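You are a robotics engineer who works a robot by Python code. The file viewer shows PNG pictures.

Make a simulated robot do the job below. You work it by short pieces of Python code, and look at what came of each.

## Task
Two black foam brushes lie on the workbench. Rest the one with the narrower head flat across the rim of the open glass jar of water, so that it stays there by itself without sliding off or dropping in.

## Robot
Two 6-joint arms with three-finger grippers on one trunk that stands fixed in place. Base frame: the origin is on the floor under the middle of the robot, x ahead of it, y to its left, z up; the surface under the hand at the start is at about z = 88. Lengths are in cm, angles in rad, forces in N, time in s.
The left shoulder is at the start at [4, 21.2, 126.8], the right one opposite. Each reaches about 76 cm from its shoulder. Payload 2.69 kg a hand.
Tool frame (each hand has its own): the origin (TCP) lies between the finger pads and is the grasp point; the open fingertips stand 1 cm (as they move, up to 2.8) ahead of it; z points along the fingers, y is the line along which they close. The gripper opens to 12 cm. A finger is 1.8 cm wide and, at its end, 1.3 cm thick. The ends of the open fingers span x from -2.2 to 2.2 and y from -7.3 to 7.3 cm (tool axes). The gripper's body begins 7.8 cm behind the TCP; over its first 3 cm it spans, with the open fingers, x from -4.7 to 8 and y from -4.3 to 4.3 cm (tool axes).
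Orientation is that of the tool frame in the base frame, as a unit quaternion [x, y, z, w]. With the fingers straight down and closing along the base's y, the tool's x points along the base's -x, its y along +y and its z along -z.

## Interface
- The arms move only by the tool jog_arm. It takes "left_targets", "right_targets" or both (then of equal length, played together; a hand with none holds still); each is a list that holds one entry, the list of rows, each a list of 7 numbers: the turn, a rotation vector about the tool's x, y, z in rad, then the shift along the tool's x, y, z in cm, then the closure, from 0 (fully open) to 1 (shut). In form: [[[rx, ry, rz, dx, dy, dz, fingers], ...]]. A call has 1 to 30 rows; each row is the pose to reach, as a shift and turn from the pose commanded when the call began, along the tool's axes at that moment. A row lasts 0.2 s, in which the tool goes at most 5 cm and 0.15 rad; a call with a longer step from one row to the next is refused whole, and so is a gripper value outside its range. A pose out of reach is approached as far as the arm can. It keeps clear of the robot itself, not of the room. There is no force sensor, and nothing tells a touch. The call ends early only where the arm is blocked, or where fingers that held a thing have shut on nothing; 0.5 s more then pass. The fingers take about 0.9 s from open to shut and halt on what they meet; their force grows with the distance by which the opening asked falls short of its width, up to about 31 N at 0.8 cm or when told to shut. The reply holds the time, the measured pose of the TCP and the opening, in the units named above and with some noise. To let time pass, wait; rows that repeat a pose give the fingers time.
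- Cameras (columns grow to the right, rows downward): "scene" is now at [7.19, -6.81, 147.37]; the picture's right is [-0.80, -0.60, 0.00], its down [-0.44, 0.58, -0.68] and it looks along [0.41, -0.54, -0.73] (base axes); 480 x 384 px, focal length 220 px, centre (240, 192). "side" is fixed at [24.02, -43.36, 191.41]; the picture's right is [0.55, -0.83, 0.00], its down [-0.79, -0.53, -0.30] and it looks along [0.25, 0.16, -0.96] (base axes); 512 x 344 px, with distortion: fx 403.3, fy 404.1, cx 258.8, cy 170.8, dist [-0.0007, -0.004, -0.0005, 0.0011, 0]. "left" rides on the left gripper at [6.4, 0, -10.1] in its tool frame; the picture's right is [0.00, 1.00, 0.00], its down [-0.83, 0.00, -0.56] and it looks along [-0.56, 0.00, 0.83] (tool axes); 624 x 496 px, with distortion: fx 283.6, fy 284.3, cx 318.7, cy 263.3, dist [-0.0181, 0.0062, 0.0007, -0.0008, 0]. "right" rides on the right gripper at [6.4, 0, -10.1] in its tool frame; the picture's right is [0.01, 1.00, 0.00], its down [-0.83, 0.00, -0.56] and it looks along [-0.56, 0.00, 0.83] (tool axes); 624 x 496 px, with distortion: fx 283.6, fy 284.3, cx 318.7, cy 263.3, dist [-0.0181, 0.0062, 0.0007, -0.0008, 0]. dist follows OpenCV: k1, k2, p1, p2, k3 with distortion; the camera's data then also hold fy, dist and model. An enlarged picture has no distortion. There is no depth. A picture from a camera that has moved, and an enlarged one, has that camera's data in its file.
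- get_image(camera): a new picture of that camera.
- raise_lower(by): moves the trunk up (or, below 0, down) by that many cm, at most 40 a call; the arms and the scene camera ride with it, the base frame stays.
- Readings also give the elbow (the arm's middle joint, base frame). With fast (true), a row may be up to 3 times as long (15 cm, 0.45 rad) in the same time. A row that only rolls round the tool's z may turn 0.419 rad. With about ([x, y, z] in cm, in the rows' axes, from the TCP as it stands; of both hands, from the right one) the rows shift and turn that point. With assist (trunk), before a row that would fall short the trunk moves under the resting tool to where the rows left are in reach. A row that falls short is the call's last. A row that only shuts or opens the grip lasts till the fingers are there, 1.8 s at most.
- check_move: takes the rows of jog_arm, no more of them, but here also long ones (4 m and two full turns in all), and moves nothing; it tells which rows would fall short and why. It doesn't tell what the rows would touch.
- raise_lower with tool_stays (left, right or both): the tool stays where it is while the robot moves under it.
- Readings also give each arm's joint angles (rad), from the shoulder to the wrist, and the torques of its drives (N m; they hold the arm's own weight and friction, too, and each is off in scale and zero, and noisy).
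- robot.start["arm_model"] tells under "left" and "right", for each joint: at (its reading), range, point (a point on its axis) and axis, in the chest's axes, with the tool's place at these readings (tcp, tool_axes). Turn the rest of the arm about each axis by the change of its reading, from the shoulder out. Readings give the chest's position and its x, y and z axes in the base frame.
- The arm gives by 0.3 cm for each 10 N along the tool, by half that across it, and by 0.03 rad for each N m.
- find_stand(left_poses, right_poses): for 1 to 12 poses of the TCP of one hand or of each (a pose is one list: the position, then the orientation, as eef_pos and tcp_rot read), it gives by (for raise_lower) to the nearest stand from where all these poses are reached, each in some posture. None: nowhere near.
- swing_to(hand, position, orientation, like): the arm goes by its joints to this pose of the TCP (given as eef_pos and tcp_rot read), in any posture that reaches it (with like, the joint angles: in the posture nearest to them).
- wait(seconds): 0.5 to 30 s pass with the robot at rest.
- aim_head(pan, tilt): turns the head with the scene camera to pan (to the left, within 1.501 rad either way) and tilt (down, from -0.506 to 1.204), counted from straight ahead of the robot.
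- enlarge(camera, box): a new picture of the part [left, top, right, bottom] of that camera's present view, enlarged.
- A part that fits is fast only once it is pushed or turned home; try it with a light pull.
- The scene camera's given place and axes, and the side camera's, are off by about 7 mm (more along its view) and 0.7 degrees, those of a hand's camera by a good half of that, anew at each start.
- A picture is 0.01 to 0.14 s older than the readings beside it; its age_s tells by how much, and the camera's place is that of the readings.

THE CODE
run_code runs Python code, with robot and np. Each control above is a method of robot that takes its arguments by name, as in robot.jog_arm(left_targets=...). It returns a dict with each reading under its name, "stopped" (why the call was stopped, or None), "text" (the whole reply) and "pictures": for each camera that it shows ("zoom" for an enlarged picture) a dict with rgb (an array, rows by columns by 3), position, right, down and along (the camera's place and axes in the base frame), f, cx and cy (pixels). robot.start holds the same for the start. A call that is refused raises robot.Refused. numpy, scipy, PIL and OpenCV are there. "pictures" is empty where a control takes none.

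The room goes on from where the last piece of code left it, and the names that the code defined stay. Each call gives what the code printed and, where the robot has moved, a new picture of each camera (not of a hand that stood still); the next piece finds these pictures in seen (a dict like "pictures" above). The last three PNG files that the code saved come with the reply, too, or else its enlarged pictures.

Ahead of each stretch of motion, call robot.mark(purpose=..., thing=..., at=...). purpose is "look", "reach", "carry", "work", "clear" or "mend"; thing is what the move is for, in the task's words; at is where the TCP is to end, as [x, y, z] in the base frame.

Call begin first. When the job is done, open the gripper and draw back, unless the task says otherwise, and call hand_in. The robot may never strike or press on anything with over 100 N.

Request:
begin()

```text
The code runs in /workdir/runs/start0.
clock: 0.0
left_eef_pos: [55.24, 21.23, 104.92]
left_tcp_rot: [0.0, 1.0, 0.001, -0.001]
left_width: 12.01
left_joint angles: [1.22, 0.0, 0.0, 0.789, 0.0, -2.011, 0.0]
left_joint torques: [22.51, 0.22, 0.79, 4.99, -0.13, -0.23, -0.12]
left_elbow: [32.38, 21.2, 119.44]
right_eef_pos: [27.21, -34.83, 120.49]
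right_tcp_rot: [0.0, 1.0, 0.0, 0.0]
right_width: 12.02
right_joint angles: [0.094, 2.349, 0.0, 2.121, 2.311, -1.283, 0.398]
right_joint torques: [5.49, 7.72, 0.04, -3.32, 0.1, 0.02, -0.02]
right_elbow: [4.75, -41.76, 147.71]
trunk travel left (down, up): [-39.4, 10.3]
chest position: [-0.05, 0.01, 126.68]
chest axes: [[1.0, 0.0, -0.0002], [0.0, 1.0, 0.0001], [0.0002, -0.0001, 1.0]]
head pan, tilt: [-0.922, 0.819]
at 0 s; pictures: scene, right, left, side
```

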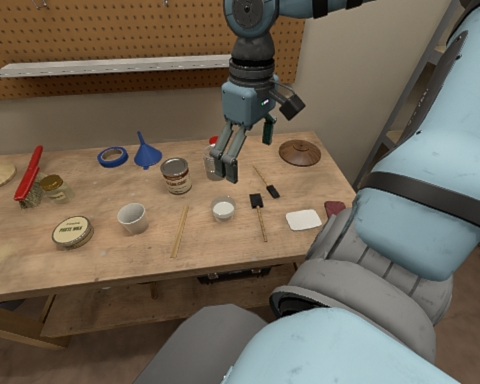

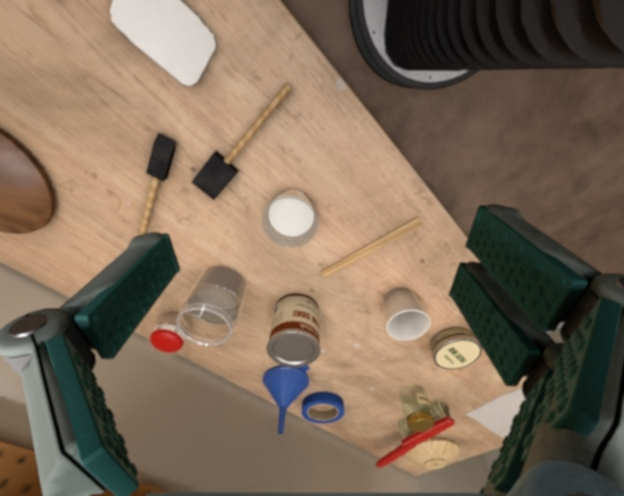

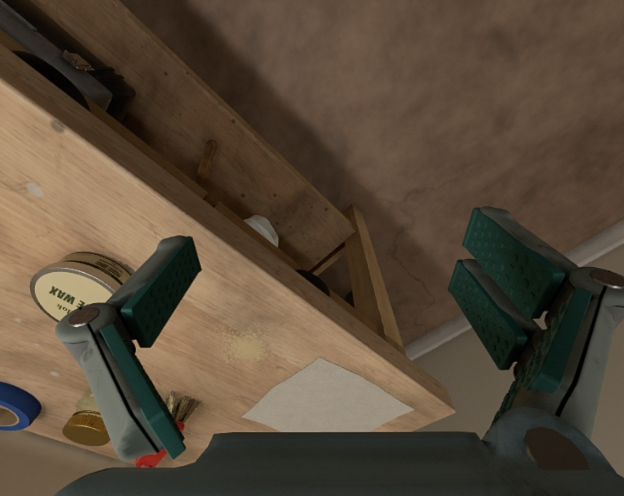

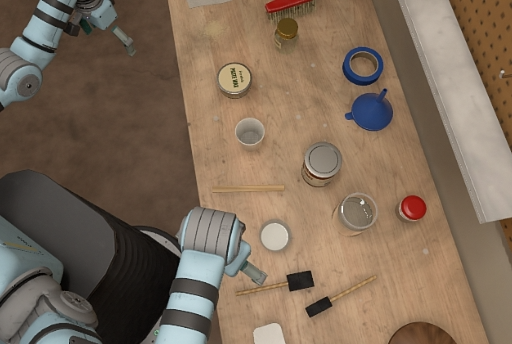

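```python
from PIL import Image
import cv2
S=robot.start
print(S.keys())
for k,p in S['pictures'].items():
    print(k,{a:b for a,b in p.items() if a!='rgb'})
z1=robot.enlarge(camera='side',box=[280,175,420,330])
z2=robot.enlarge(camera='right',box=[110,110,290,370])
z3=robot.enlarge(camera='scene',box=[190,125,300,215])
for z in (z1,z2,z3):
    p=z['pictures']['zoom']; print({a:b for a,b in p.items() if a!='rgb'},p['rgb'].shape)
print(S['arm_model']['right'])
```

```text
dict_keys(['stopped', 'text', 'clock', 'left_eef_pos', 'left_tcp_rot', 'left_width', 'left_joint angles', 'left_joint torques', 'left_elbow', 'right_eef_pos', 'right_tcp_rot', 'right_width', 'right_joint angles', 'right_joint torques', 'right_elbow', 'trunk travel left (down, up)', 'chest position', 'chest axes', 'head pan, tilt', 'pictures', 'arm_model'])
scene {'position': array([  7.19,  -6.81, 147.37]), 'right': array([-7.967e-01, -6.044e-01,  1.000e-04]), 'down': array([-0.4413,  0.5816, -0.6834]), 'along': array([ 0.413 , -0.5444, -0.7301]), 'f': 219.7, 'cx': 240.0, 'cy': 192.0, 'age_s': 0.026}
right {'position': array([ 20.79, -34.9 , 130.55]), 'right': array([-6.2e-03,  1.0e+00,  8.0e-04]), 'down': array([0.8313, 0.0047, 0.5558]), 'along': array([ 0.5558,  0.004 , -0.8313]), 'f': 283.6, 'cx': 318.7, 'cy': 263.3, 'fy': 284.3, 'dist': array([-0.0181,  0.0062,  0.0007, -0.0008,  0.    ]), 'model': 'radial', 'age_s': 0.031}
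left {'position': array([ 48.76,  21.1 , 114.99]), 'right': array([3.6e-03, 1.0e+00, 6.0e-04]), 'down': array([ 0.832 , -0.0033,  0.5547]), 'along': array([ 0.5547, -0.0014, -0.832 ]), 'f': 283.6, 'cx': 318.7, 'cy': 263.3, 'fy': 284.3, 'dist': array([-0.0181,  0.0062,  0.0007, -0.0008,  0.    ]), 'model': 'radial', 'age_s': 0.03}
side {'position': array([ 24.02, -43.36, 191.41]), 'right': array([ 0.5548, -0.832 ,  0.    ]), 'down': array([-0.7949, -0.5301, -0.2952]), 'along': array([ 0.2456,  0.1638, -0.9554]), 'f': 403.3, 'cx': 258.8, 'cy': 170.8, 'fy': 404.1, 'dist': array([-0.0007, -0.004 , -0.0005,  0.0011,  0.    ]), 'model': 'radial', 'age_s': 0.076}
{'position': array([ 24.02, -43.36, 191.41]), 'right': array([ 0.5548, -0.832 ,  0.    ]), 'down': array([-0.7949, -0.5301, -0.2952]), 'along': array([ 0.2456,  0.1638, -0.9554]), 'f': 900.3, 'cx': 52.5, 'cy': -9.4, 'age_s': 0.076} (346, 512, 3)
{'position': array([ 20.79, -34.9 , 130.55]), 'right': array([-6.2e-03,  1.0e+00,  8.0e-04]), 'down': array([0.8313, 0.0047, 0.5558]), 'along': array([ 0.5558,  0.004 , -0.8313]), 'f': 537.8, 'cx': 539.1, 'cy': 293.4, 'age_s': 0.031} (497, 624, 3)
{'position': array([  7.19,  -6.81, 147.37]), 'right': array([-7.967e-01, -6.044e-01,  1.000e-04]), 'down': array([-0.4413,  0.5816, -0.6834]), 'along': array([ 0.413 , -0.5444, -0.7301]), 'f': 937.2, 'cx': 218.7, 'cy': 285.9, 'age_s': 0.026} (384, 480, 3)
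{'at': [0.09477, 2.34939, 0.0, 2.11988, 2.31047, -1.28229, 0.39724], 'range': [[-1.15192, 2.96706], [-0.40143, 2.56563], [0.0, 0.0], [0.03491, 2.51327], [-2.86234, 2.86234], [-2.00713, 2.00713], [-3.00197, 3.00197]], 'point': [[3.98, -14.73, 0.01], [3.98, -21.19, 0.01], [3.39, -27.45, 6.16], [4.79, -42.06, 20.77], [12.82, -40.9, 20.39], [27.18, -34.87, 15.77], [27.18, -34.86, 10.27]], 'axis': [[0.0, -1.0, 0.0001], [-0.9955, 0.0, -0.0948], [0.0, 0.0, 0.0], [-0.0675, 0.7023, 0.7087], [0.8839, 0.3716, -0.2841], [0.3874, -0.9219, -0.0006], [0.0002, 0.0008, -1.0]], 'slides': [False, False, False, False, False, False, False], 'tcp': [27.19, -34.85, -6.27], 'tool_axes': [[-1.0, -0.0005, -0.0002], [-0.0005, 1.0, 0.0008], [0.0002, 0.0008, -1.0]]}
at 0 s; pictures: 002_zoom.png, 003_zoom.png, 004_zoom.png
```

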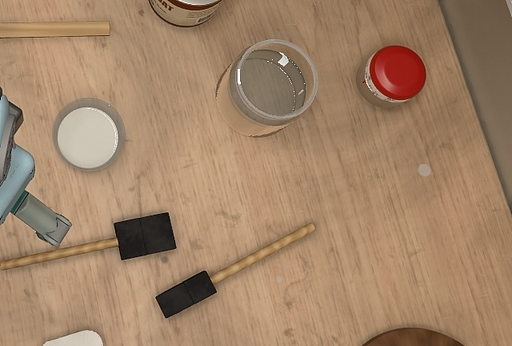

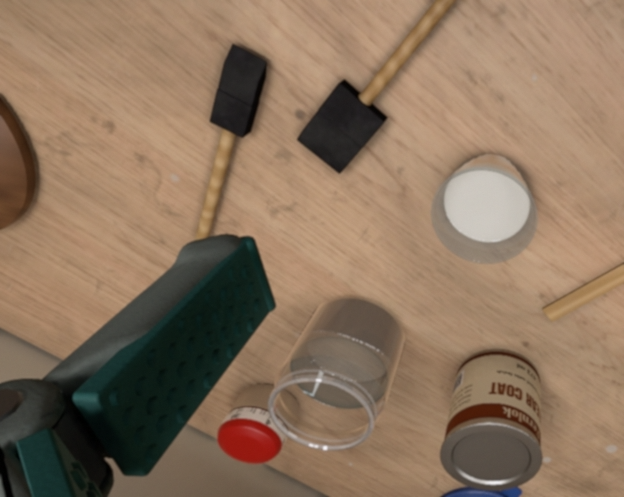

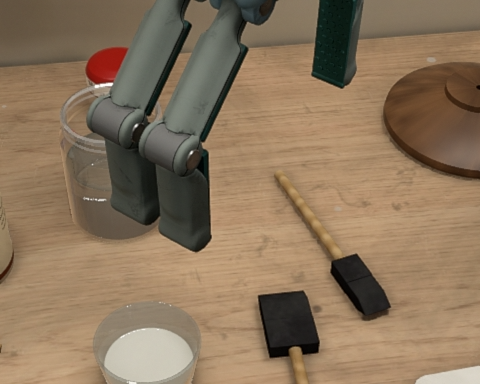

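```python
Z={}
def zoom(name,cam,box):
    p=robot.enlarge(camera=cam,box=box)['pictures']['zoom']; Z[name]=p
    im=Image.fromarray(p['rgb']); im=im.resize((im.width*2,im.height*2),Image.LANCZOS); im.save(name+'.png')
    print(name,p['f'],p['cx'],p['cy'],p['rgb'].shape)
    return p
zoom('sb','side',[298,262,384,326])
zoom('rb','right',[110,125,210,240])
zoom('cb','scene',[243,162,293,202])
```

```text
sb 2180.6 -188.3 -492.4 (346, 512, 3)
rb 1212.3 994.9 596.2 (497, 624, 3)
cb 2108.7 -28.8 288.0 (384, 480, 3)
at 0 s; pictures: sb.png, rb.png, cb.png
```

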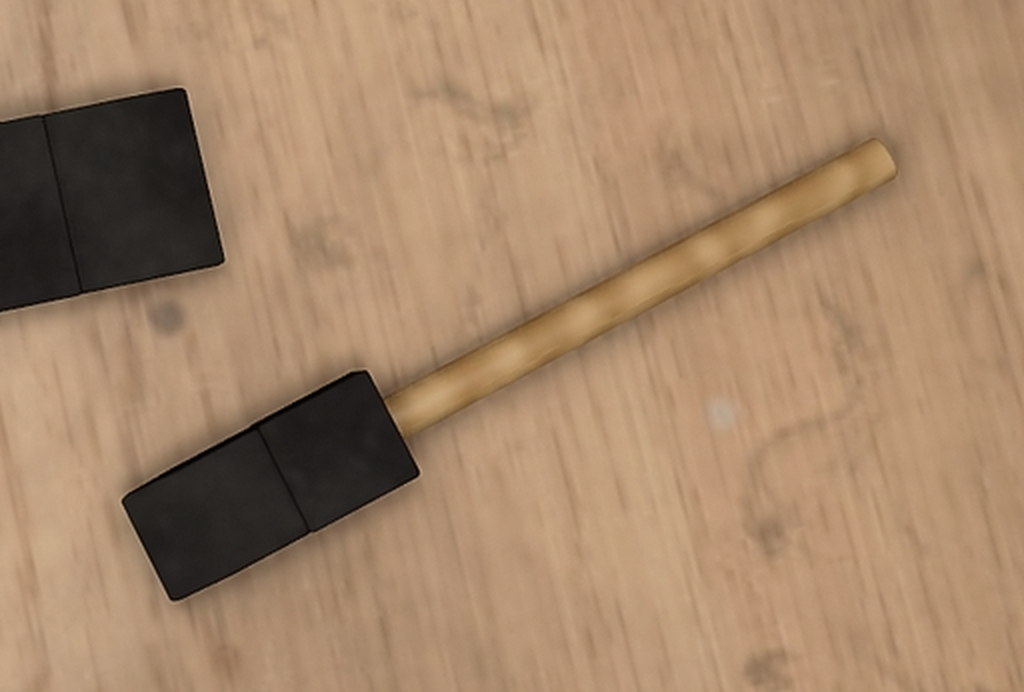

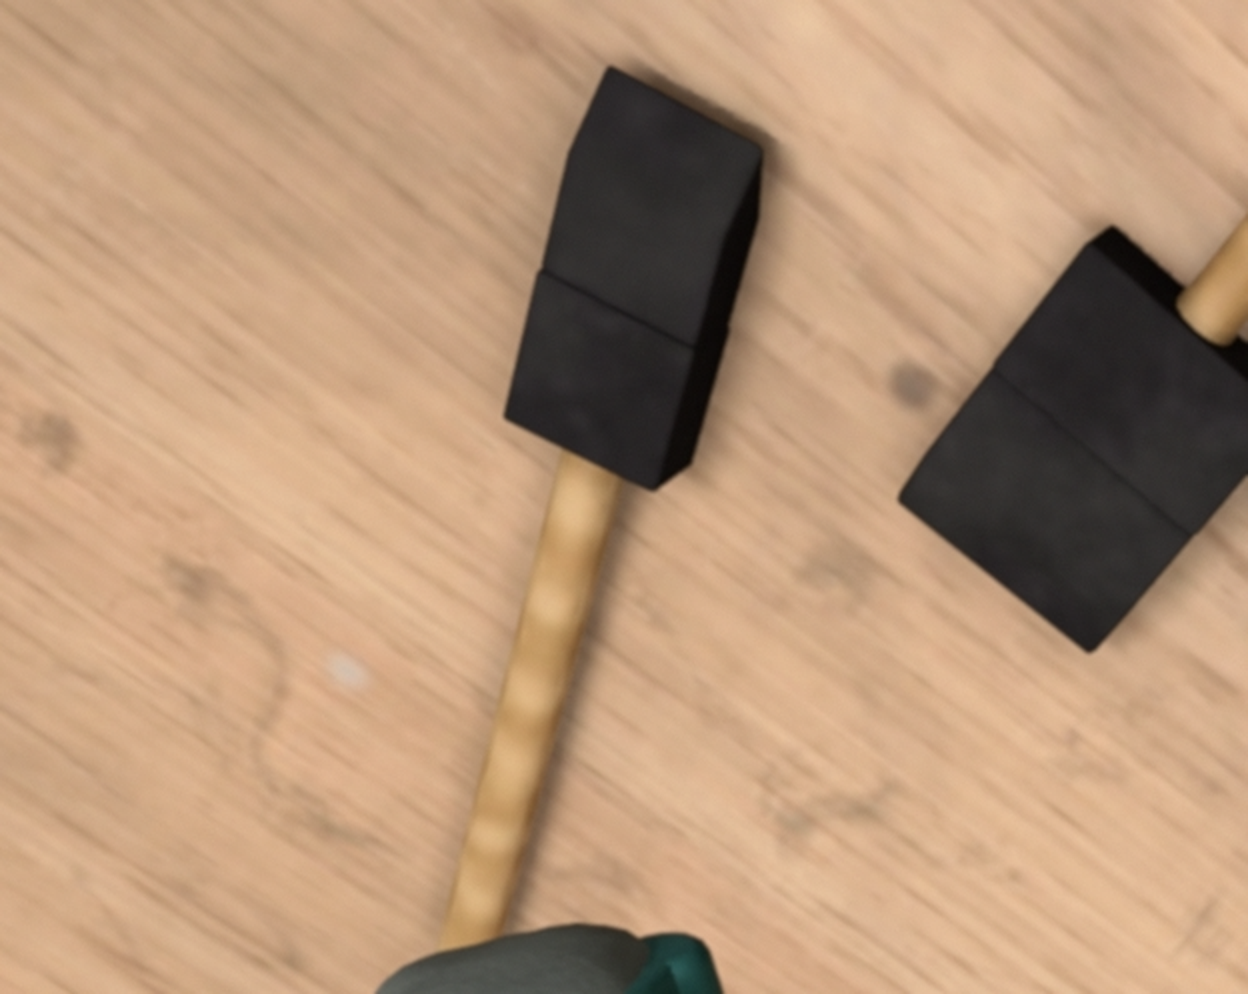

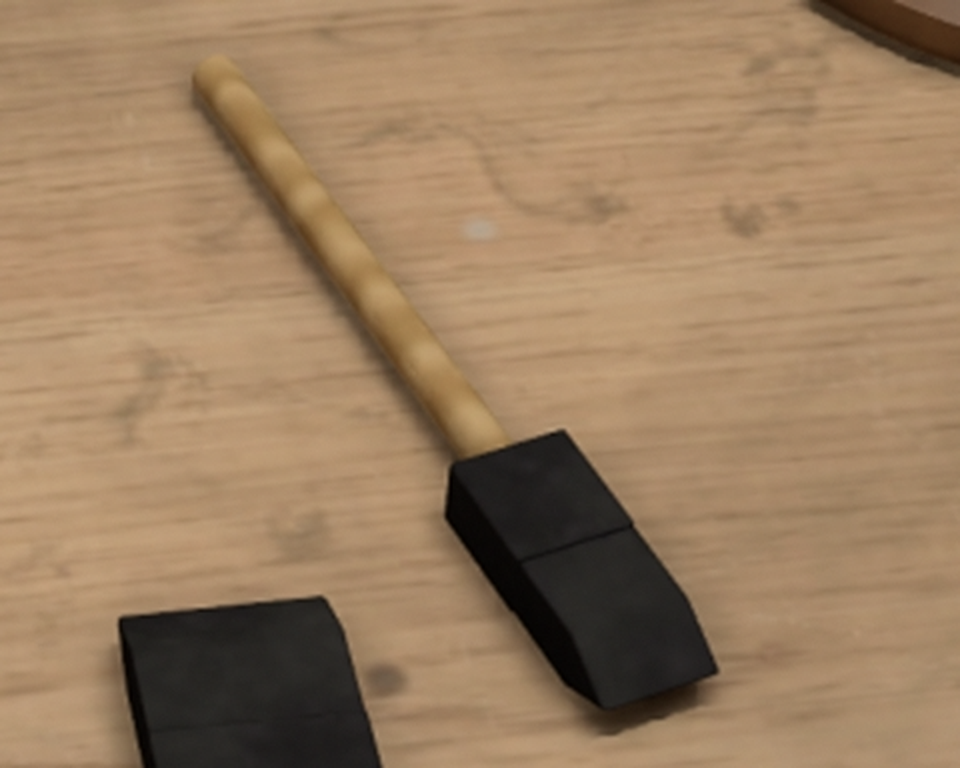

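```python
zoom('sj','side',[313,185,399,243])
zoom('rj','right',[160,260,264,352])
zoom('cj','scene',[190,140,240,184])
```

```text
sj 2403.8 -323.1 -84.3 (346, 512, 3)
rj 1526.4 888.2 18.0 (497, 624, 3)
cj 1917.0 458.2 453.8 (384, 480, 3)
at 0 s; pictures: sj.png, rj.png, cj.png
```

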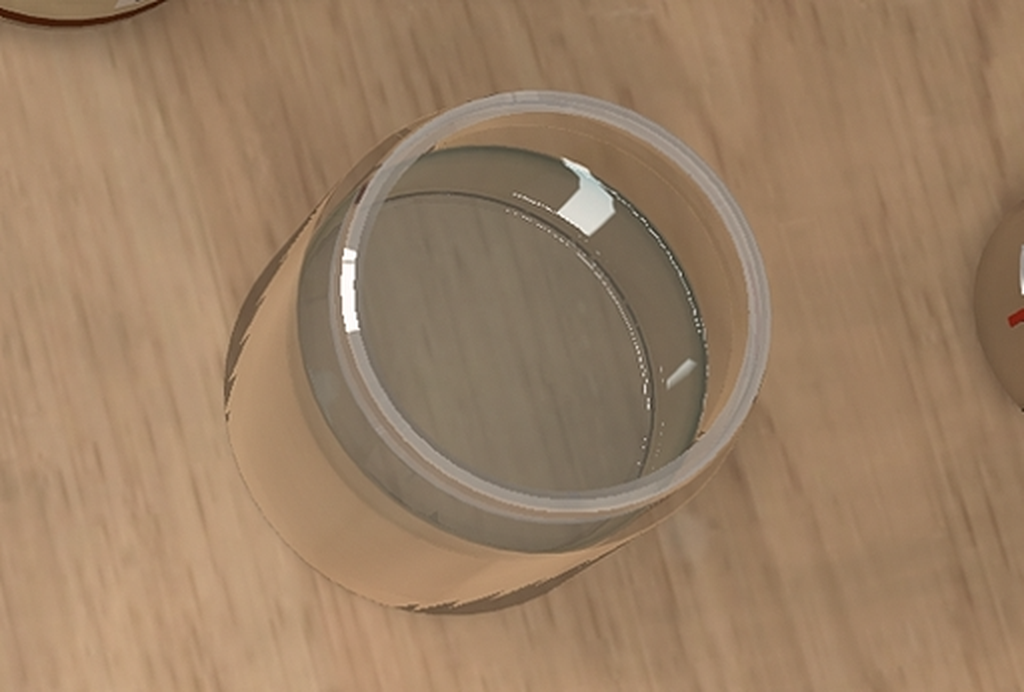

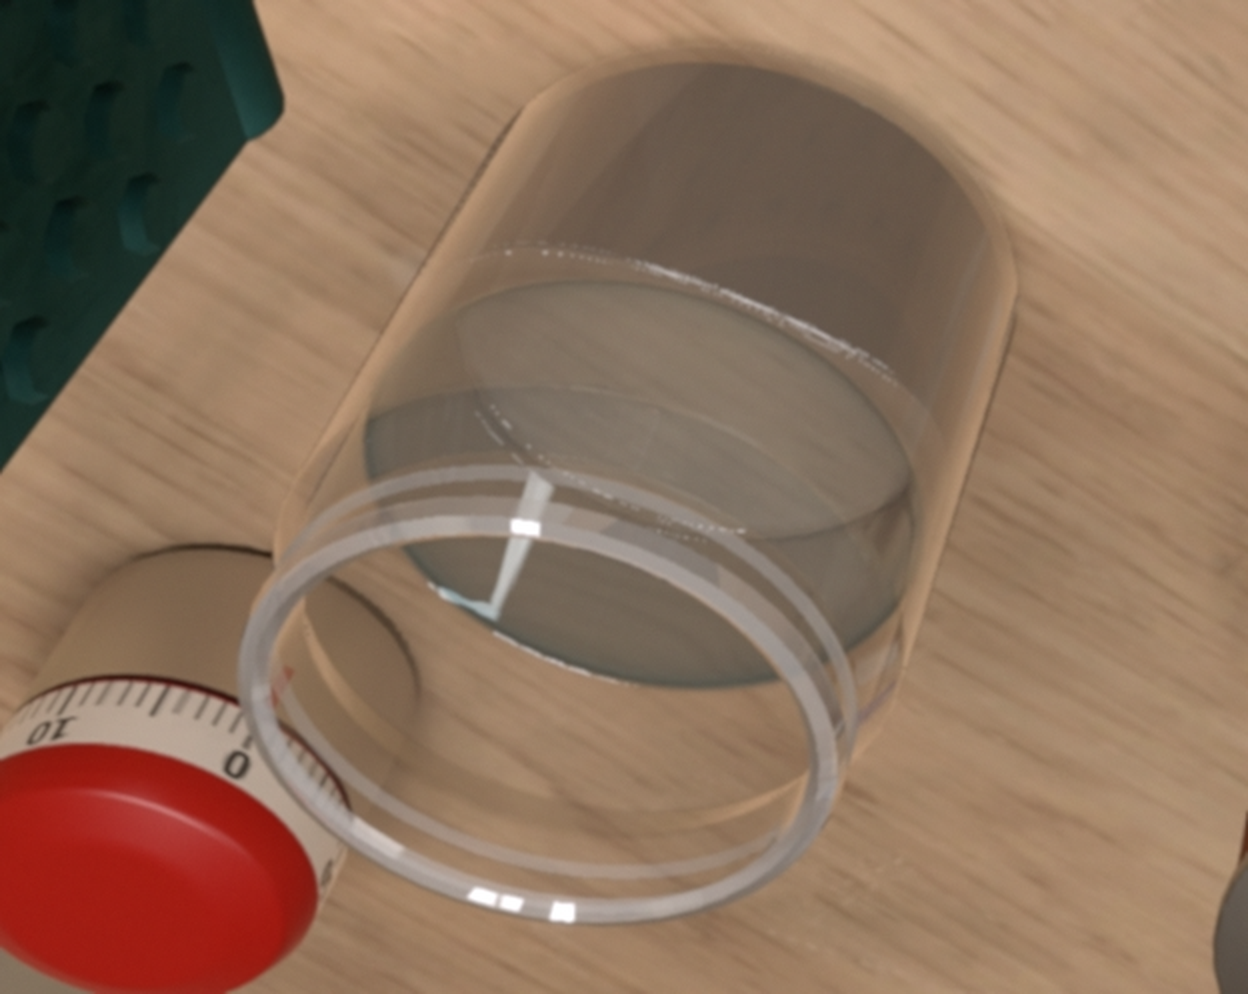

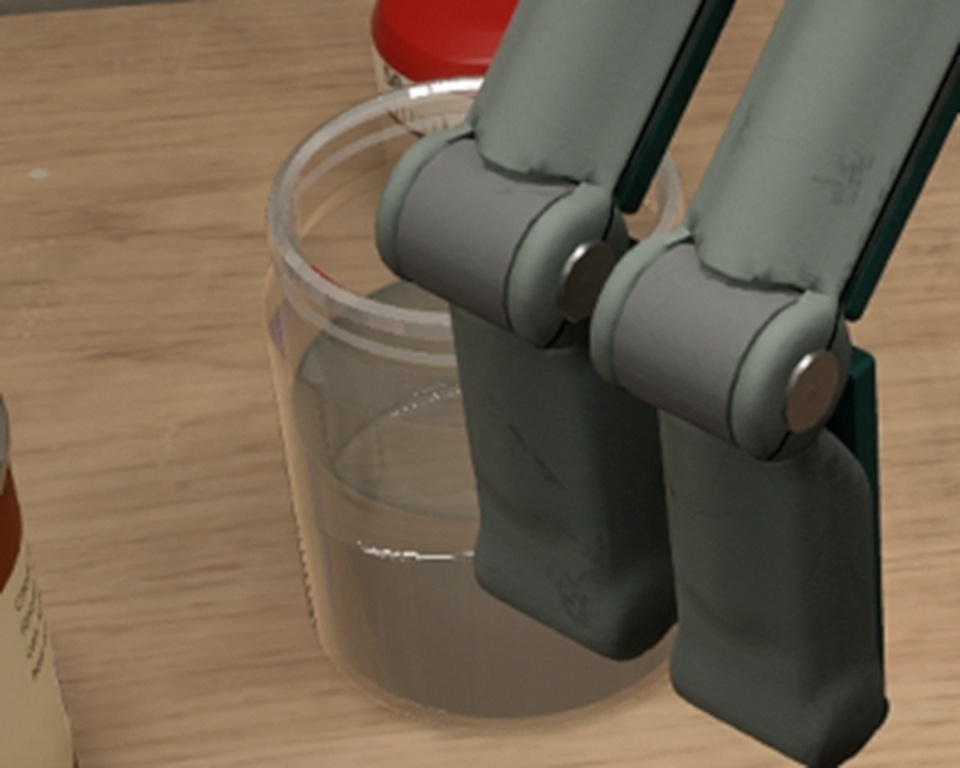

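```python
from scipy.optimize import least_squares
from scipy.spatial.transform import Rotation as R
def ray(p,uv,s=2):
    u,v=uv[0]/s,uv[1]/s
    d=p['along']+p['right']*(u-p['cx'])/p['f']+p['down']*(v-p['cy'])/p.get('fy',p['f'])
    return np.array(p['position'],float),d/np.linalg.norm(d)
def tri(obs):
    A=np.zeros((3,3));b=np.zeros(3);rs=[ray(Z[n],uv) for n,uv in obs]
    for o,d in rs:
        M=np.eye(3)-np.outer(d,d);A+=M;b+=M@o
    X=np.linalg.solve(A,b)
    return X,[round(float(np.linalg.norm(np.cross(X-o,d))),2) for o,d in rs]
def onz(n,uv,z,s=2):
    o,d=ray(Z[n],uv,s);return o+d*(z-o[2])/d[2]
def proj(p,X,s=2):
    v=np.array(X)-p['position'];w=v@p['along']
    return s*np.stack([p['cx']+p['f']*(v@p['right'])/w,p['cy']+p.get('fy',p['f'])*(v@p['down'])/w],-1)
P={'A':[(365,373),(655,490),(453,464)],'B':[(419,474),(505,416),(564,430)],'C':[(123,500),(763,148),(606,709)],'D':[(174,601),(610,66),(718,671)],
'E':[(259,429),(694,347),(524,562)],'F':[(310,531),(541,269),(633,524)],'grey':[(722,413),(347,670),(479,229)],'dark':[(166,316),(912,387),(385,679)],'end':[(886,158),None,(213,72)]}
np.set_printoptions(precision=2,suppress=True)
for k,v in P.items():
    obs=[(n,uv) for n,uv in zip(['sb','rb','cb'],v) if uv]
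    print(k,*tri(obs), [tri([obs[i],obs[j]])[0] for i in range(len(obs)) for j in range(i)])
rim={'sj':[(535,90),(600,99),(680,141),(740,213),(771,315),(757,394),(700,472),(640,505),(570,515),(480,497),(400,440),(350,360),(337,290),(352,208),(400,142),(460,105)],
'rj':[(238,675),(255,606),(310,553),(400,520),(490,512),(600,526),(700,568),(790,645),(838,750),(820,830),(750,890),(620,923),(500,911),(400,875),(300,800),(255,738)],
'cj':[(267,215),(285,165),(330,120),(400,87),(470,76),(680,185),(280,265)]}
def fitrim(names):
    def res(q):
        return np.concatenate([[np.linalg.norm(onz(n,uv,q[2])[:2]-q[:2])-q[3] for uv in rim[n]] for n in names])
    r=least_squares(res,[52,-52,98,4]);return r.x,np.std(r.fun)
for ns in (['sj','rj'],['sj','rj','cj'],['sj','cj'],['rj','cj']):print(ns,fitrim(ns))
```

```text
A [ 33.16 -56.87  91.05] [0.33, 0.34, 0.01] [array([ 33.17, -56.88,  91.02]), array([ 33.02, -56.97,  91.03]), array([ 33.22, -56.63,  91.27])]
B [ 32.01 -58.97  90.97] [0.31, 0.32, 0.02] [array([ 32.02, -58.98,  90.9 ]), array([ 31.86, -59.04,  90.99]), array([ 32.09, -58.79,  91.12])]
C [ 28.01 -53.97  90.3 ] [0.32, 0.35, 0.03] [array([ 28.02, -53.95,  90.34]), array([ 27.84, -54.02,  90.31]), array([ 28.19, -53.99,  90.17])]
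D [ 26.86 -56.    90.26] [0.33, 0.35, 0.03] [array([ 26.88, -56.01,  90.21]), array([ 26.69, -56.05,  90.31]), array([ 27.05, -56.04,  90.12])]
E [ 30.86 -55.59  90.97] [0.29, 0.36, 0.06] [array([ 30.88, -55.57,  91.  ]), array([ 30.7 , -55.67,  90.95]), array([ 30.98, -55.51,  90.98])]
F [ 29.69 -57.6   91.01] [0.32, 0.34, 0.02] [array([ 29.7 , -57.61,  90.97]), array([ 29.54, -57.66,  91.03]), array([ 29.85, -57.56,  90.97])]
grey [ 36.95 -64.1   89.63] [0.32, 0.29, 0.05] [array([ 36.96, -64.15,  89.49]), array([ 36.83, -64.18,  89.67]), array([ 36.81, -63.52,  90.23])]
dark [ 31.86 -52.78  89.61] [0.3, 0.31, 0.05] [array([ 31.82, -52.72,  89.93]), array([ 31.72, -52.84,  89.54]), array([ 32.09, -52.87,  89.37])]
end [ 43.58 -64.44  90.19] [0.18, 0.18] [array([ 43.58, -64.44,  90.19])]
['sj', 'rj'] (array([ 52.42, -52.02, 100.55,   4.1 ]), np.float64(0.14593624581212702))
['sj', 'rj', 'cj'] (array([ 52.46, -51.99, 100.6 ,   4.13]), np.float64(0.17068878601591017))
['sj', 'cj'] (array([ 52.39, -52.08, 100.69,   4.19]), np.float64(0.15566818630322776))
['rj', 'cj'] (array([ 52.6 , -51.88, 100.56,   4.12]), np.float64(0.10965089274321042))
at 0 s; pictures: none, as the robot has not moved
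```

```python
zoom('f1','right',[60,220,210,370])
zoom('f2','right',[440,195,610,395])
zoom('so','side',[290,80,450,240])
def toolR(yaw,pitch=0,roll=0):
    # yaw: heading of the handle (tool -x); pitch: fingers lean toward heading; roll: fingers lean to the right of heading
    return R.from_euler('z',yaw,degrees=True)*R.from_euler('x',-roll,degrees=True)*R.from_euler('y',-pitch,degrees=True)*R.from_quat([0,1,0,0])
print(toolR(0,10,0).as_matrix(),toolR(0,0,10).as_matrix())
for yaw,pi,ro in [(-30,0,0),(-30,8,0),(-30,10,0),(-30,12,0),(-30,14,0),(15,7,7),(15,8,8),(15,9,9),(15,10,10),(30,6,10),(30,6,12)]:
    Rt=toolR(yaw,pi,ro); p=np.array([52.5,-52,100.9])-2.8*Rt.as_matrix()[:,2]
    r=robot.find_stand(right_poses=[list(p)+list(Rt.as_quat())])
    print(yaw,pi,ro,np.linalg.norm(p-22.04*Rt.as_matrix()[:,2]-[3.95,-21.2,126.7]).round(2),r['text'])
```

```text
f1 932.4 920.2 143.8 (497, 624, 3)
f2 695.9 -200.5 170.1 (497, 624, 3)
so 873.1 15.4 196.0 (346, 512, 3)
[[-0.98  0.    0.17]
 [ 0.    1.    0.  ]
 [-0.17  0.   -0.98]] [[-1.    0.    0.  ]
 [ 0.    0.98 -0.17]
 [-0.   -0.17 -0.98]]
-30 0 0 57.5 by: None
-30 8 0 54.06 by: None
-30 10 0 53.2 by: None
-30 12 0 52.36 by: None
-30 14 0 51.52 by: None
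15 7 7 53.25 by: None
15 8 8 52.66 by: None
15 9 9 52.06 by: None
15 10 10 51.48 by: None
30 6 10 52.51 by: None
30 6 12 51.77 by: None
at 0 s; pictures: scene, side, f1.png, f2.png, so.png
```

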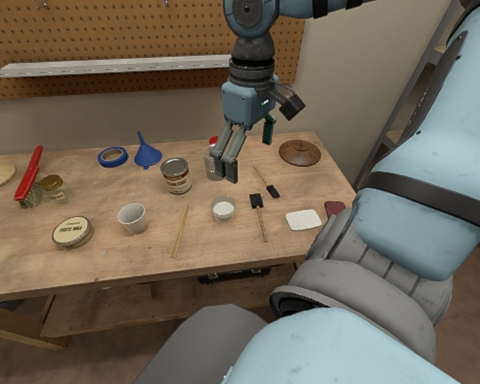

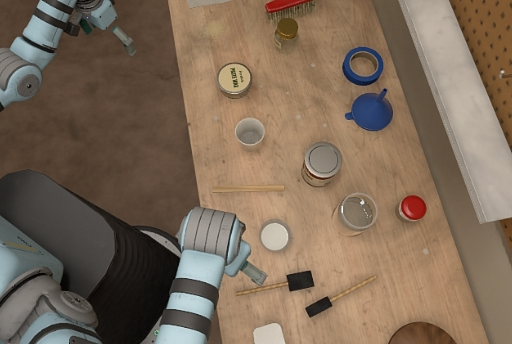

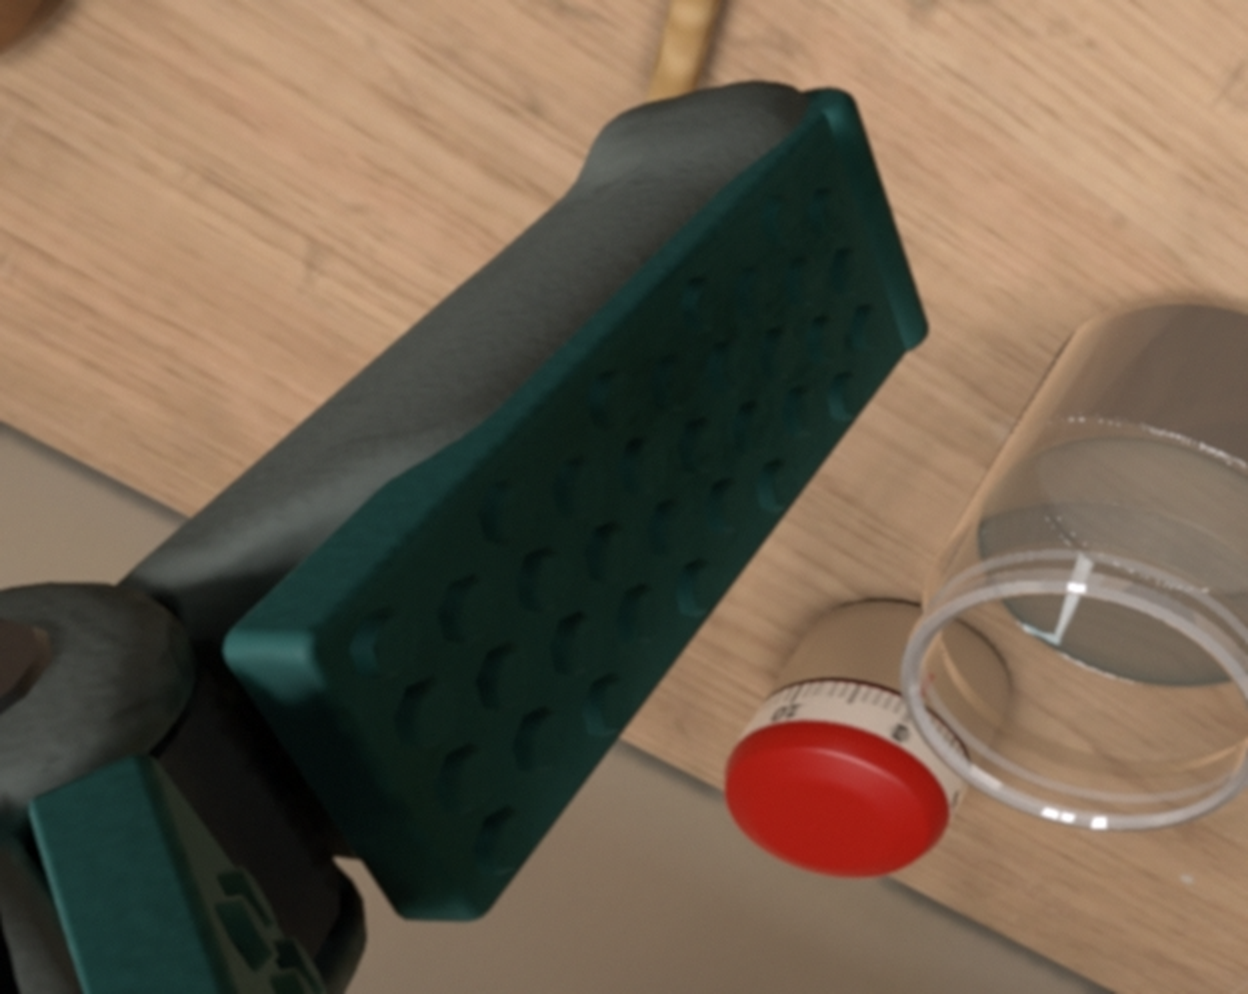

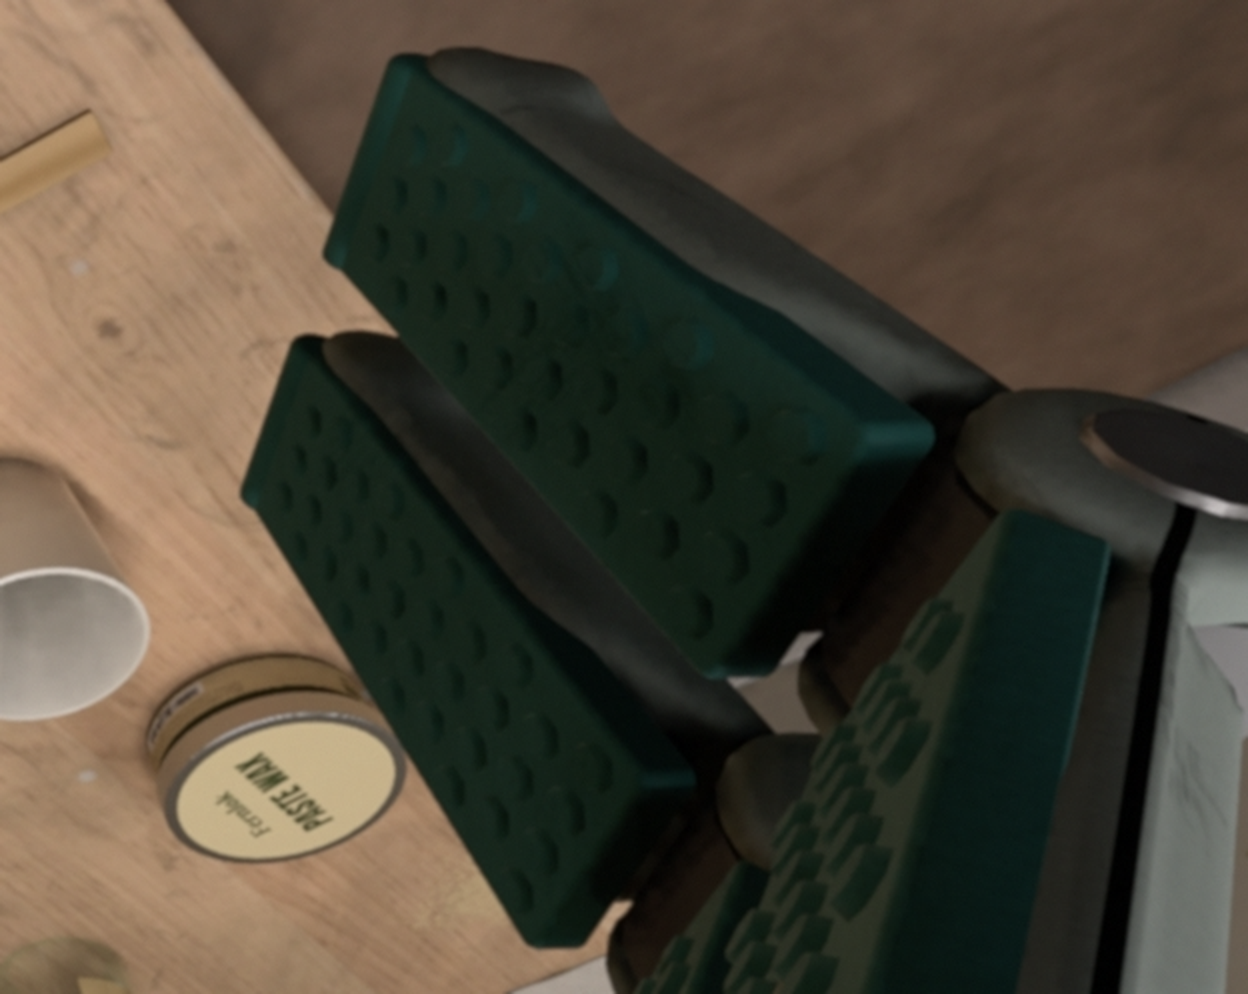

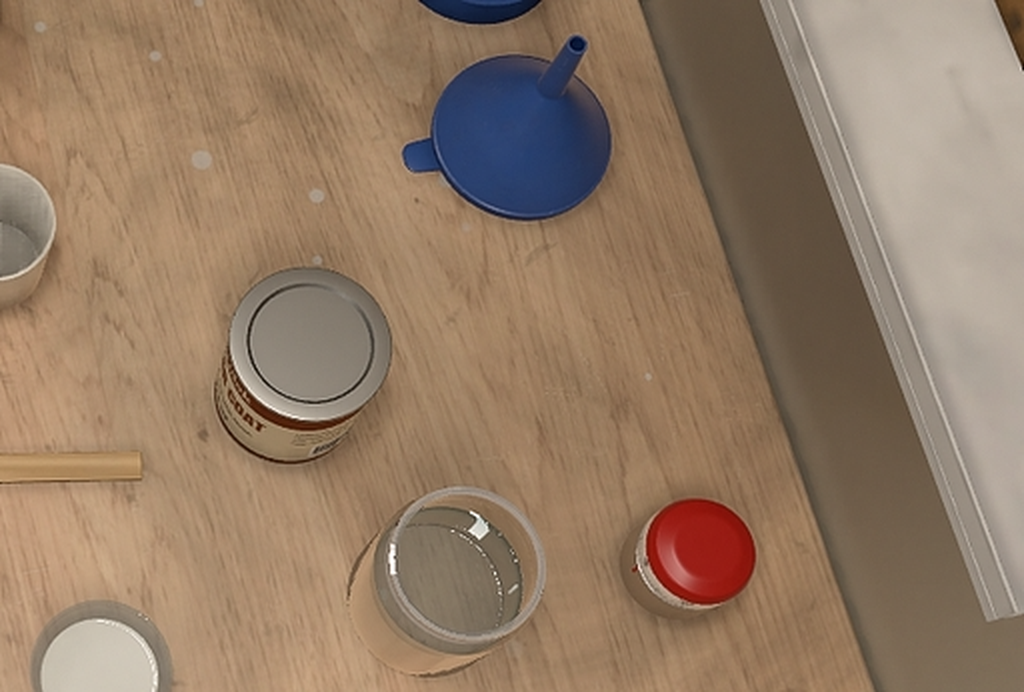

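```python
cmdP=np.array(S['right_eef_pos']);cmdR=R.from_quat(S['right_tcp_rot'])
def row(p,Rt,g):
    return list((cmdR.inv()*Rt).as_rotvec())+list(cmdR.inv().apply(np.array(p)-cmdP))+[g]
for yaw,pi,ro in [(-30,8,0),(-30,12,0),(-30,14,0),(-30,16,0),(-30,18,0),(-30,20,0),(-30,25,0),(-30,30,0),(15,10,10),(15,14,14)]:
    Rt=toolR(yaw,pi,ro); p=np.array([52.5,-52,100.9])-2.8*Rt.as_matrix()[:,2]
    r=robot.find_stand(right_poses=[list(p)+list(Rt.as_quat())])
    c=robot.check_move(right_targets=[[row(p,Rt,0)]])
    print(yaw,pi,ro,np.linalg.norm(p-22.04*Rt.as_matrix()[:,2]-[3.95,-21.2,126.7]).round(2),r['text'],'|',c['text'])
print('red',tri([('so',(702,548)),('f1',(836,803))]))
print('can',onz('so',(311,342),101))
```

```text
-30 8 0 54.06 by: None | right hand would fall short: row 1 (row 1: joint 1, 2, 4 at its end (1 is at the shoulder); short by 3.7 cm and 0.052 rad; no clear posture reaches the last pose from here; it does with the tool turned by [-0.122, -0.227, 0.0] rad about the base axes; with assist the robot looks for a place from which the rows are in reach)
-30 12 0 52.36 by: None | right hand would fall short: row 1 (row 1: joint 1, 2, 4 at its end (1 is at the shoulder); short by 1.6 cm and 0.017 rad; another posture of the arm reaches the last pose; with assist the robot looks for a place from which the rows are in reach)
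-30 14 0 51.52 by: None | right hand would fall short: row 1 (row 1: joint 1, 2, 4 at its end (1 is at the shoulder); short by 0.7 cm and 0.017 rad; another posture of the arm reaches the last pose; with assist the robot looks for a place from which the rows are in reach)
-30 16 0 50.69 by: 0.0 | every row is in reach
-30 18 0 49.87 by: 0.0 | every row is in reach
-30 20 0 49.07 by: 0.0 | every row is in reach
-30 25 0 47.12 by: 0.0 | every row is in reach
-30 30 0 45.29 by: 0.0 | every row is in reach
15 10 10 51.48 by: None | right hand would fall short: row 1 (row 1: joint 1, 2, 4 at its end (1 is at the shoulder); short by 0.7 cm and 0.0 rad; another posture of the arm reaches the last pose; with assist the robot looks for a place from which the rows are in reach)
15 14 14 49.2 by: 0.0 | every row is in reach
red (array([ 62.35, -63.23,  94.71]), [0.2, 0.2])
can [ 58.14 -39.02 101.  ]
at 0 s; pictures: scene, side
```

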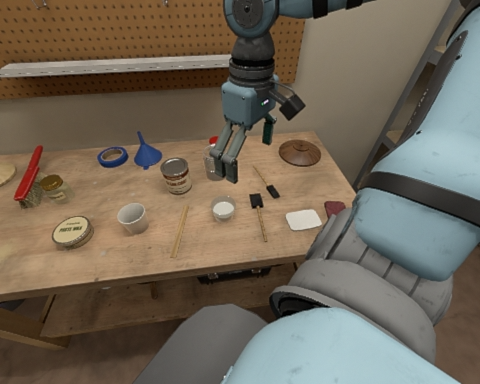

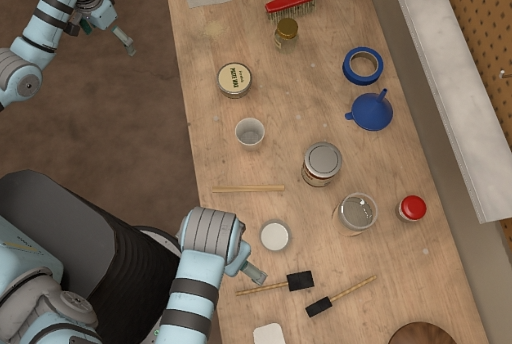

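```python
M=S['arm_model']['right'];at=np.array(M['at']);rng=np.array(M['range']);pts=np.array(M['point']);axs=np.array(M['axis'])
def fk(q):
    Rm=np.eye(3);t=np.zeros(3);out=[]
    for i in range(7):
        out.append(Rm@pts[i]+t)
        if i==2: continue
        Ri=R.from_rotvec(axs[i]/np.linalg.norm(axs[i])*(q[i]-at[i])).as_matrix()
        t=t+Rm@(pts[i]-Ri@pts[i]);Rm=Rm@Ri
    return Rm@np.array(M['tcp'])+t,Rm@np.array(M['tool_axes']).T,out
idx=[0,1,3,4,5,6]
def ik(p,Rt,q0,cz=126.7):
    pc=np.array(p)-[0,0,cz]
    def res(x):
        q=np.zeros(7);q[idx]=x;a,b,_=fk(q)
        return np.r_[a-pc,30*(R.from_matrix(b)*Rt.inv()).as_rotvec()]
    r=least_squares(res,np.clip(np.array(q0)[idx],rng[idx,0]+1e-3,rng[idx,1]-1e-3),bounds=(rng[idx,0],rng[idx,1]))
    q=np.zeros(7);q[idx]=r.x;return q,np.linalg.norm(r.fun)
def allik(p,Rt,cz=126.7,n=25):
    sol=[];g=np.random.default_rng(0)
    for k in range(n):
        q,e=ik(p,Rt,at if k==0 else g.uniform(rng[:,0],rng[:,1]),cz)
        if e<0.05 and not any(np.abs(q-s).max()<0.05 for s in sol): sol.append(q)
    return sol
for nm,tip,ang in [('place',[52.5,-52,100.9],(-30,11,0)),('place',[52.5,-52,100.9],(-30,17,0)),('placeH',[48.4,-49.6,100.9],(-30,6,0)),('grasp',[34.7,-59.2,90],(-30,11,0)),('grasp',[34.7,-59.2,90],(-30,17,0)),('graspH',[30.7,-56.9,90],(-30,6,0))]:
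    Rt=toolR(*ang);p=np.array(tip)-2.8*Rt.as_matrix()[:,2]
    for cz in (126.7,118,110):
        print(nm,ang,cz,allik(p,Rt,cz,14))
```

```text
place (-30, 11, 0) 126.7 [array([ 1.25,  0.59,  0.  ,  0.54,  0.18, -1.65,  0.01])]
place (-30, 11, 0) 118 [array([ 1.52,  0.57,  0.  ,  0.41,  0.04, -1.74, -0.04]), array([ 1.71,  0.56,  0.  ,  0.03, -0.07, -1.54, -0.05])]
place (-30, 11, 0) 110 []
place (-30, 17, 0) 126.7 [array([-1.13,  2.51,  0.  ,  0.91,  2.81, -0.75,  0.12]), array([ 1.03,  0.63,  0.  ,  0.91,  0.31, -1.71,  0.1 ])]
place (-30, 17, 0) 118 [array([-0.95,  2.52,  0.  ,  0.87,  2.74, -0.96,  0.14]), array([ 1.26,  0.62,  0.  ,  0.87,  0.2 , -1.88,  0.04]), array([-0.95,  2.52,  0.  ,  0.87, -0.41,  0.96, -3.  ])]
place (-30, 17, 0) 110 [array([ 1.57,  0.57,  0.  ,  0.63,  0.02, -1.91, -0.04])]
placeH (-30, 6, 0) 126.7 [array([-1.1 ,  2.51,  0.  ,  0.92,  2.81, -0.95,  0.11]), array([ 1.05,  0.63,  0.  ,  0.93,  0.32, -1.93,  0.11])]
placeH (-30, 6, 0) 118 [array([-0.93,  2.53,  0.  ,  0.86,  2.76, -1.17,  0.12])]
placeH (-30, 6, 0) 110 []
grasp (-30, 11, 0) 126.7 [array([ 0.13,  1.16,  0.  ,  1.28,  1.09, -1.39,  0.26]), array([ 0.13,  1.16,  0.  ,  1.28, -2.05,  1.39, -2.88]), array([-1.  ,  1.98,  0.  ,  1.28, -0.88,  0.55, -2.99])]
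grasp (-30, 11, 0) 118 [array([ 0.15,  1.36,  0.  ,  1.38,  1.27, -1.5 ,  0.34]), array([ 0.16,  1.36,  0.  ,  1.38, -1.87,  1.5 , -2.8 ]), array([-0.43,  1.78,  0.  ,  1.38, -1.35,  1.01, -2.78])]
grasp (-30, 11, 0) 110 [array([-0.15,  1.8 ,  0.  ,  1.38,  1.75, -1.29,  0.35]), array([ 0.47,  1.35,  0.  ,  1.38, -1.95,  1.81, -2.84]), array([ 0.47,  1.35,  0.  ,  1.38,  1.2 , -1.81,  0.3 ]), array([-0.15,  1.8 ,  0.  ,  1.38, -1.39,  1.29, -2.79])]
grasp (-30, 17, 0) 126.7 [array([-0.14,  1.3 ,  0.  ,  1.42,  1.2 , -1.12,  0.41]), array([-0.14,  1.3 ,  0.  ,  1.42, -1.94,  1.12, -2.73]), array([-0.84,  1.84,  0.  ,  1.42, -1.34,  0.51, -2.68])]
grasp (-30, 17, 0) 118 []
grasp (-30, 17, 0) 110 []
graspH (-30, 6, 0) 126.7 [array([-0.16,  1.34,  0.  ,  1.43,  1.32, -1.29,  0.4 ]), array([-0.16,  1.34,  0.  ,  1.43, -1.82,  1.29, -2.74]), array([-0.75,  1.8 ,  0.  ,  1.43, -1.27,  0.76, -2.76])]
graspH (-30, 6, 0) 118 []
graspH (-30, 6, 0) 110 []
at 0 s; pictures: none, as the robot has not moved
```

```python
qp=np.array([-1.1,2.5,0,0.9,2.8,-0.8,0.1]);qg=np.array([-0.85,1.85,0,1.4,1.9,-0.55,0.4])
for cz in (126.7,122.7,120):
  for yaw,pi,ro in [(-30,16,0),(-20,15,0),(-20,16,0),(-20,17,0),(-35,14,-5),(-35,15,-5),(-40,15,-6),(-45,15,-7),(-50,14,-9)]:
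    Rt=toolR(yaw,pi,ro);p=np.array([52.5,-52,101.3])-2.8*Rt.as_matrix()[:,2]
    q,e=ik(p,Rt,qp,cz);print(cz,(yaw,pi,ro),q,round(e,2))
  for ang in [(-30,14,0),(-30,14,-5),(-30,13,-7)]:
    for h in (0,6,14):
        Rt=toolR(*ang);p=np.array([35,-59.4,90.2+h])-2.8*Rt.as_matrix()[:,2]
        q,e=ik(p,Rt,qg,cz);print('  grasp',cz,ang,h,q,round(e,2))
```

```text
126.7 (-30, 16, 0) [-1.14  2.52  0.    0.87  2.83 -0.8   0.1 ] 0.0
126.7 (-20, 15, 0) [-1.12  2.5   0.    0.88  2.86 -0.81 -0.11] 0.63
126.7 (-20, 16, 0) [-1.12  2.49  0.    0.9   2.86 -0.78 -0.12] 0.38
126.7 (-20, 17, 0) [-1.11  2.48  0.    0.91  2.86 -0.76 -0.12] 0.14
126.7 (-35, 14, -5) [-1.11  2.48  0.    0.9   2.86 -0.8   0.15] 0.99
126.7 (-35, 15, -5) [-1.11  2.48  0.    0.91  2.86 -0.78  0.15] 0.67
126.7 (-40, 15, -6) [-1.11  2.48  0.    0.91  2.86 -0.78  0.24] 0.46
126.7 (-45, 15, -7) [-1.12  2.49  0.    0.9   2.86 -0.77  0.34] 0.21
126.7 (-50, 14, -9) [-1.1   2.48  0.    0.92  2.86 -0.76  0.42] 0.41
  grasp 126.7 (-30, 14, 0) 0 [-0.93  1.93  0.    1.33  2.09 -0.51  0.27] 0.0
  grasp 126.7 (-30, 14, 0) 6 [-0.46  1.73  0.    1.42  1.7  -0.91  0.41] 0.0
  grasp 126.7 (-30, 14, 0) 14 [ 0.06  1.57  0.    1.44  1.47 -1.41  0.39] 0.18
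  grasp 126.7 (-30, 14, -5) 0 [-0.94  1.9   0.    1.27  2.33 -0.53  0.03] 0.0
  grasp 126.7 (-30, 14, -5) 6 [-0.33  1.62  0.    1.36  1.7  -1.    0.31] 0.0
  grasp 126.7 (-30, 14, -5) 14 [ 0.06  1.57  0.    1.35  1.57 -1.38  0.31] 0.57
  grasp 126.7 (-30, 13, -7) 0 [-0.98  1.91  0.    1.21  2.51 -0.56 -0.12] 0.0
  grasp 126.7 (-30, 13, -7) 6 [-0.45  1.7   0.    1.3   1.89 -0.93  0.21] 0.0
  grasp 126.7 (-30, 13, -7) 14 [ 0.06  1.57  0.    1.31  1.61 -1.39  0.27] 0.35
122.7 (-30, 16, 0) [-1.05  2.52  0.    0.86  2.78 -0.89  0.12] 0.0
122.7 (-20, 15, 0) [-1.07  2.5   0.    0.81  2.86 -0.93 -0.13] 0.11
122.7 (-20, 16, 0) [-1.05  2.5   0.    0.84  2.85 -0.9  -0.12] 0.0
122.7 (-20, 17, 0) [-1.03  2.49  0.    0.89  2.82 -0.86 -0.1 ] 0.0
122.7 (-35, 14, -5) [-1.05  2.49  0.    0.83  2.86 -0.92  0.14] 0.45
122.7 (-35, 15, -5) [-1.05  2.49  0.    0.84  2.86 -0.91  0.14] 0.12
122.7 (-40, 15, -6) [-1.05  2.49  0.    0.84  2.85 -0.9   0.24] 0.0
122.7 (-45, 15, -7) [-1.04  2.49  0.    0.87  2.83 -0.88  0.35] 0.0
122.7 (-50, 14, -9) [-1.04  2.49  0.    0.86  2.85 -0.88  0.42] 0.0
  grasp 122.7 (-30, 14, 0) 0 [-0.63  1.81  0.    1.4   1.81 -0.76  0.39] 0.0
  grasp 122.7 (-30, 14, 0) 6 [-0.09  1.57  0.    1.44  1.49 -1.26  0.41] 0.13
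  grasp 122.7 (-30, 14, 0) 14 [ 0.04  1.7   0.    1.43  1.6  -1.4   0.39] 0.0
  grasp 122.7 (-30, 14, -5) 0 [-0.58  1.75  0.    1.33  1.92 -0.79  0.25] 0.0
  grasp 122.7 (-30, 14, -5) 6 [-0.1   1.57  0.    1.35  1.6  -1.23  0.31] 0.52
  grasp 122.7 (-30, 14, -5) 14 [ 0.22  1.57  0.    1.36  1.53 -1.53  0.32] 0.14
  grasp 122.7 (-30, 13, -7) 0 [-0.64  1.78  0.    1.28  2.08 -0.77  0.13] 0.0
  grasp 122.7 (-30, 13, -7) 6 [-0.1   1.57  0.    1.31  1.66 -1.23  0.26] 0.29
  grasp 122.7 (-30, 13, -7) 14 [ 0.12  1.64  0.    1.31  1.66 -1.45  0.28] 0.0
120 (-30, 16, 0) [-1.    2.52  0.    0.84  2.77 -0.96  0.12] 0.0
120 (-20, 15, 0) [-1.03  2.51  0.    0.76  2.85 -1.01 -0.13] 0.0
120 (-20, 16, 0) [-1.    2.5   0.    0.82  2.83 -0.97 -0.11] 0.0
120 (-20, 17, 0) [-0.98  2.49  0.    0.87  2.8  -0.93 -0.09] 0.0
120 (-35, 14, -5) [-1.02  2.5   0.    0.77  2.86 -1.01  0.14] 0.24
120 (-35, 15, -5) [-1.01  2.5   0.    0.79  2.85 -0.99  0.14] 0.0
120 (-40, 15, -6) [-1.    2.5   0.    0.82  2.83 -0.97  0.25] 0.0
120 (-45, 15, -7) [-0.99  2.5   0.    0.85  2.81 -0.94  0.35] 0.0
120 (-50, 14, -9) [-0.99  2.49  0.    0.84  2.83 -0.95  0.43] 0.0
  grasp 120 (-30, 14, 0) 0 [-0.4   1.71  0.    1.43  1.66 -0.97  0.42] 0.0
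  grasp 120 (-30, 14, 0) 6 [ 0.01  1.57  0.    1.44  1.48 -1.36  0.4 ] 0.22
  grasp 120 (-30, 14, 0) 14 [ 0.    1.8   0.    1.4   1.71 -1.38  0.36] 0.0
  grasp 120 (-30, 14, -5) 0 [-0.23  1.57  0.    1.36  1.63 -1.09  0.31] 0.09
  grasp 120 (-30, 14, -5) 6 [ 0.01  1.57  0.    1.35  1.58 -1.33  0.31] 0.61
  grasp 120 (-30, 14, -5) 14 [ 0.09  1.73  0.    1.34  1.72 -1.43  0.3 ] 0.0
  grasp 120 (-30, 13, -7) 0 [-0.36  1.66  0.    1.31  1.82 -0.99  0.23] 0.0
  grasp 120 (-30, 13, -7) 6 [ 0.01  1.57  0.    1.31  1.63 -1.34  0.27] 0.38
  grasp 120 (-30, 13, -7) 14 [ 0.03  1.77  0.    1.28  1.81 -1.4   0.25] 0.0
at 0 s; pictures: none, as the robot has not moved
```

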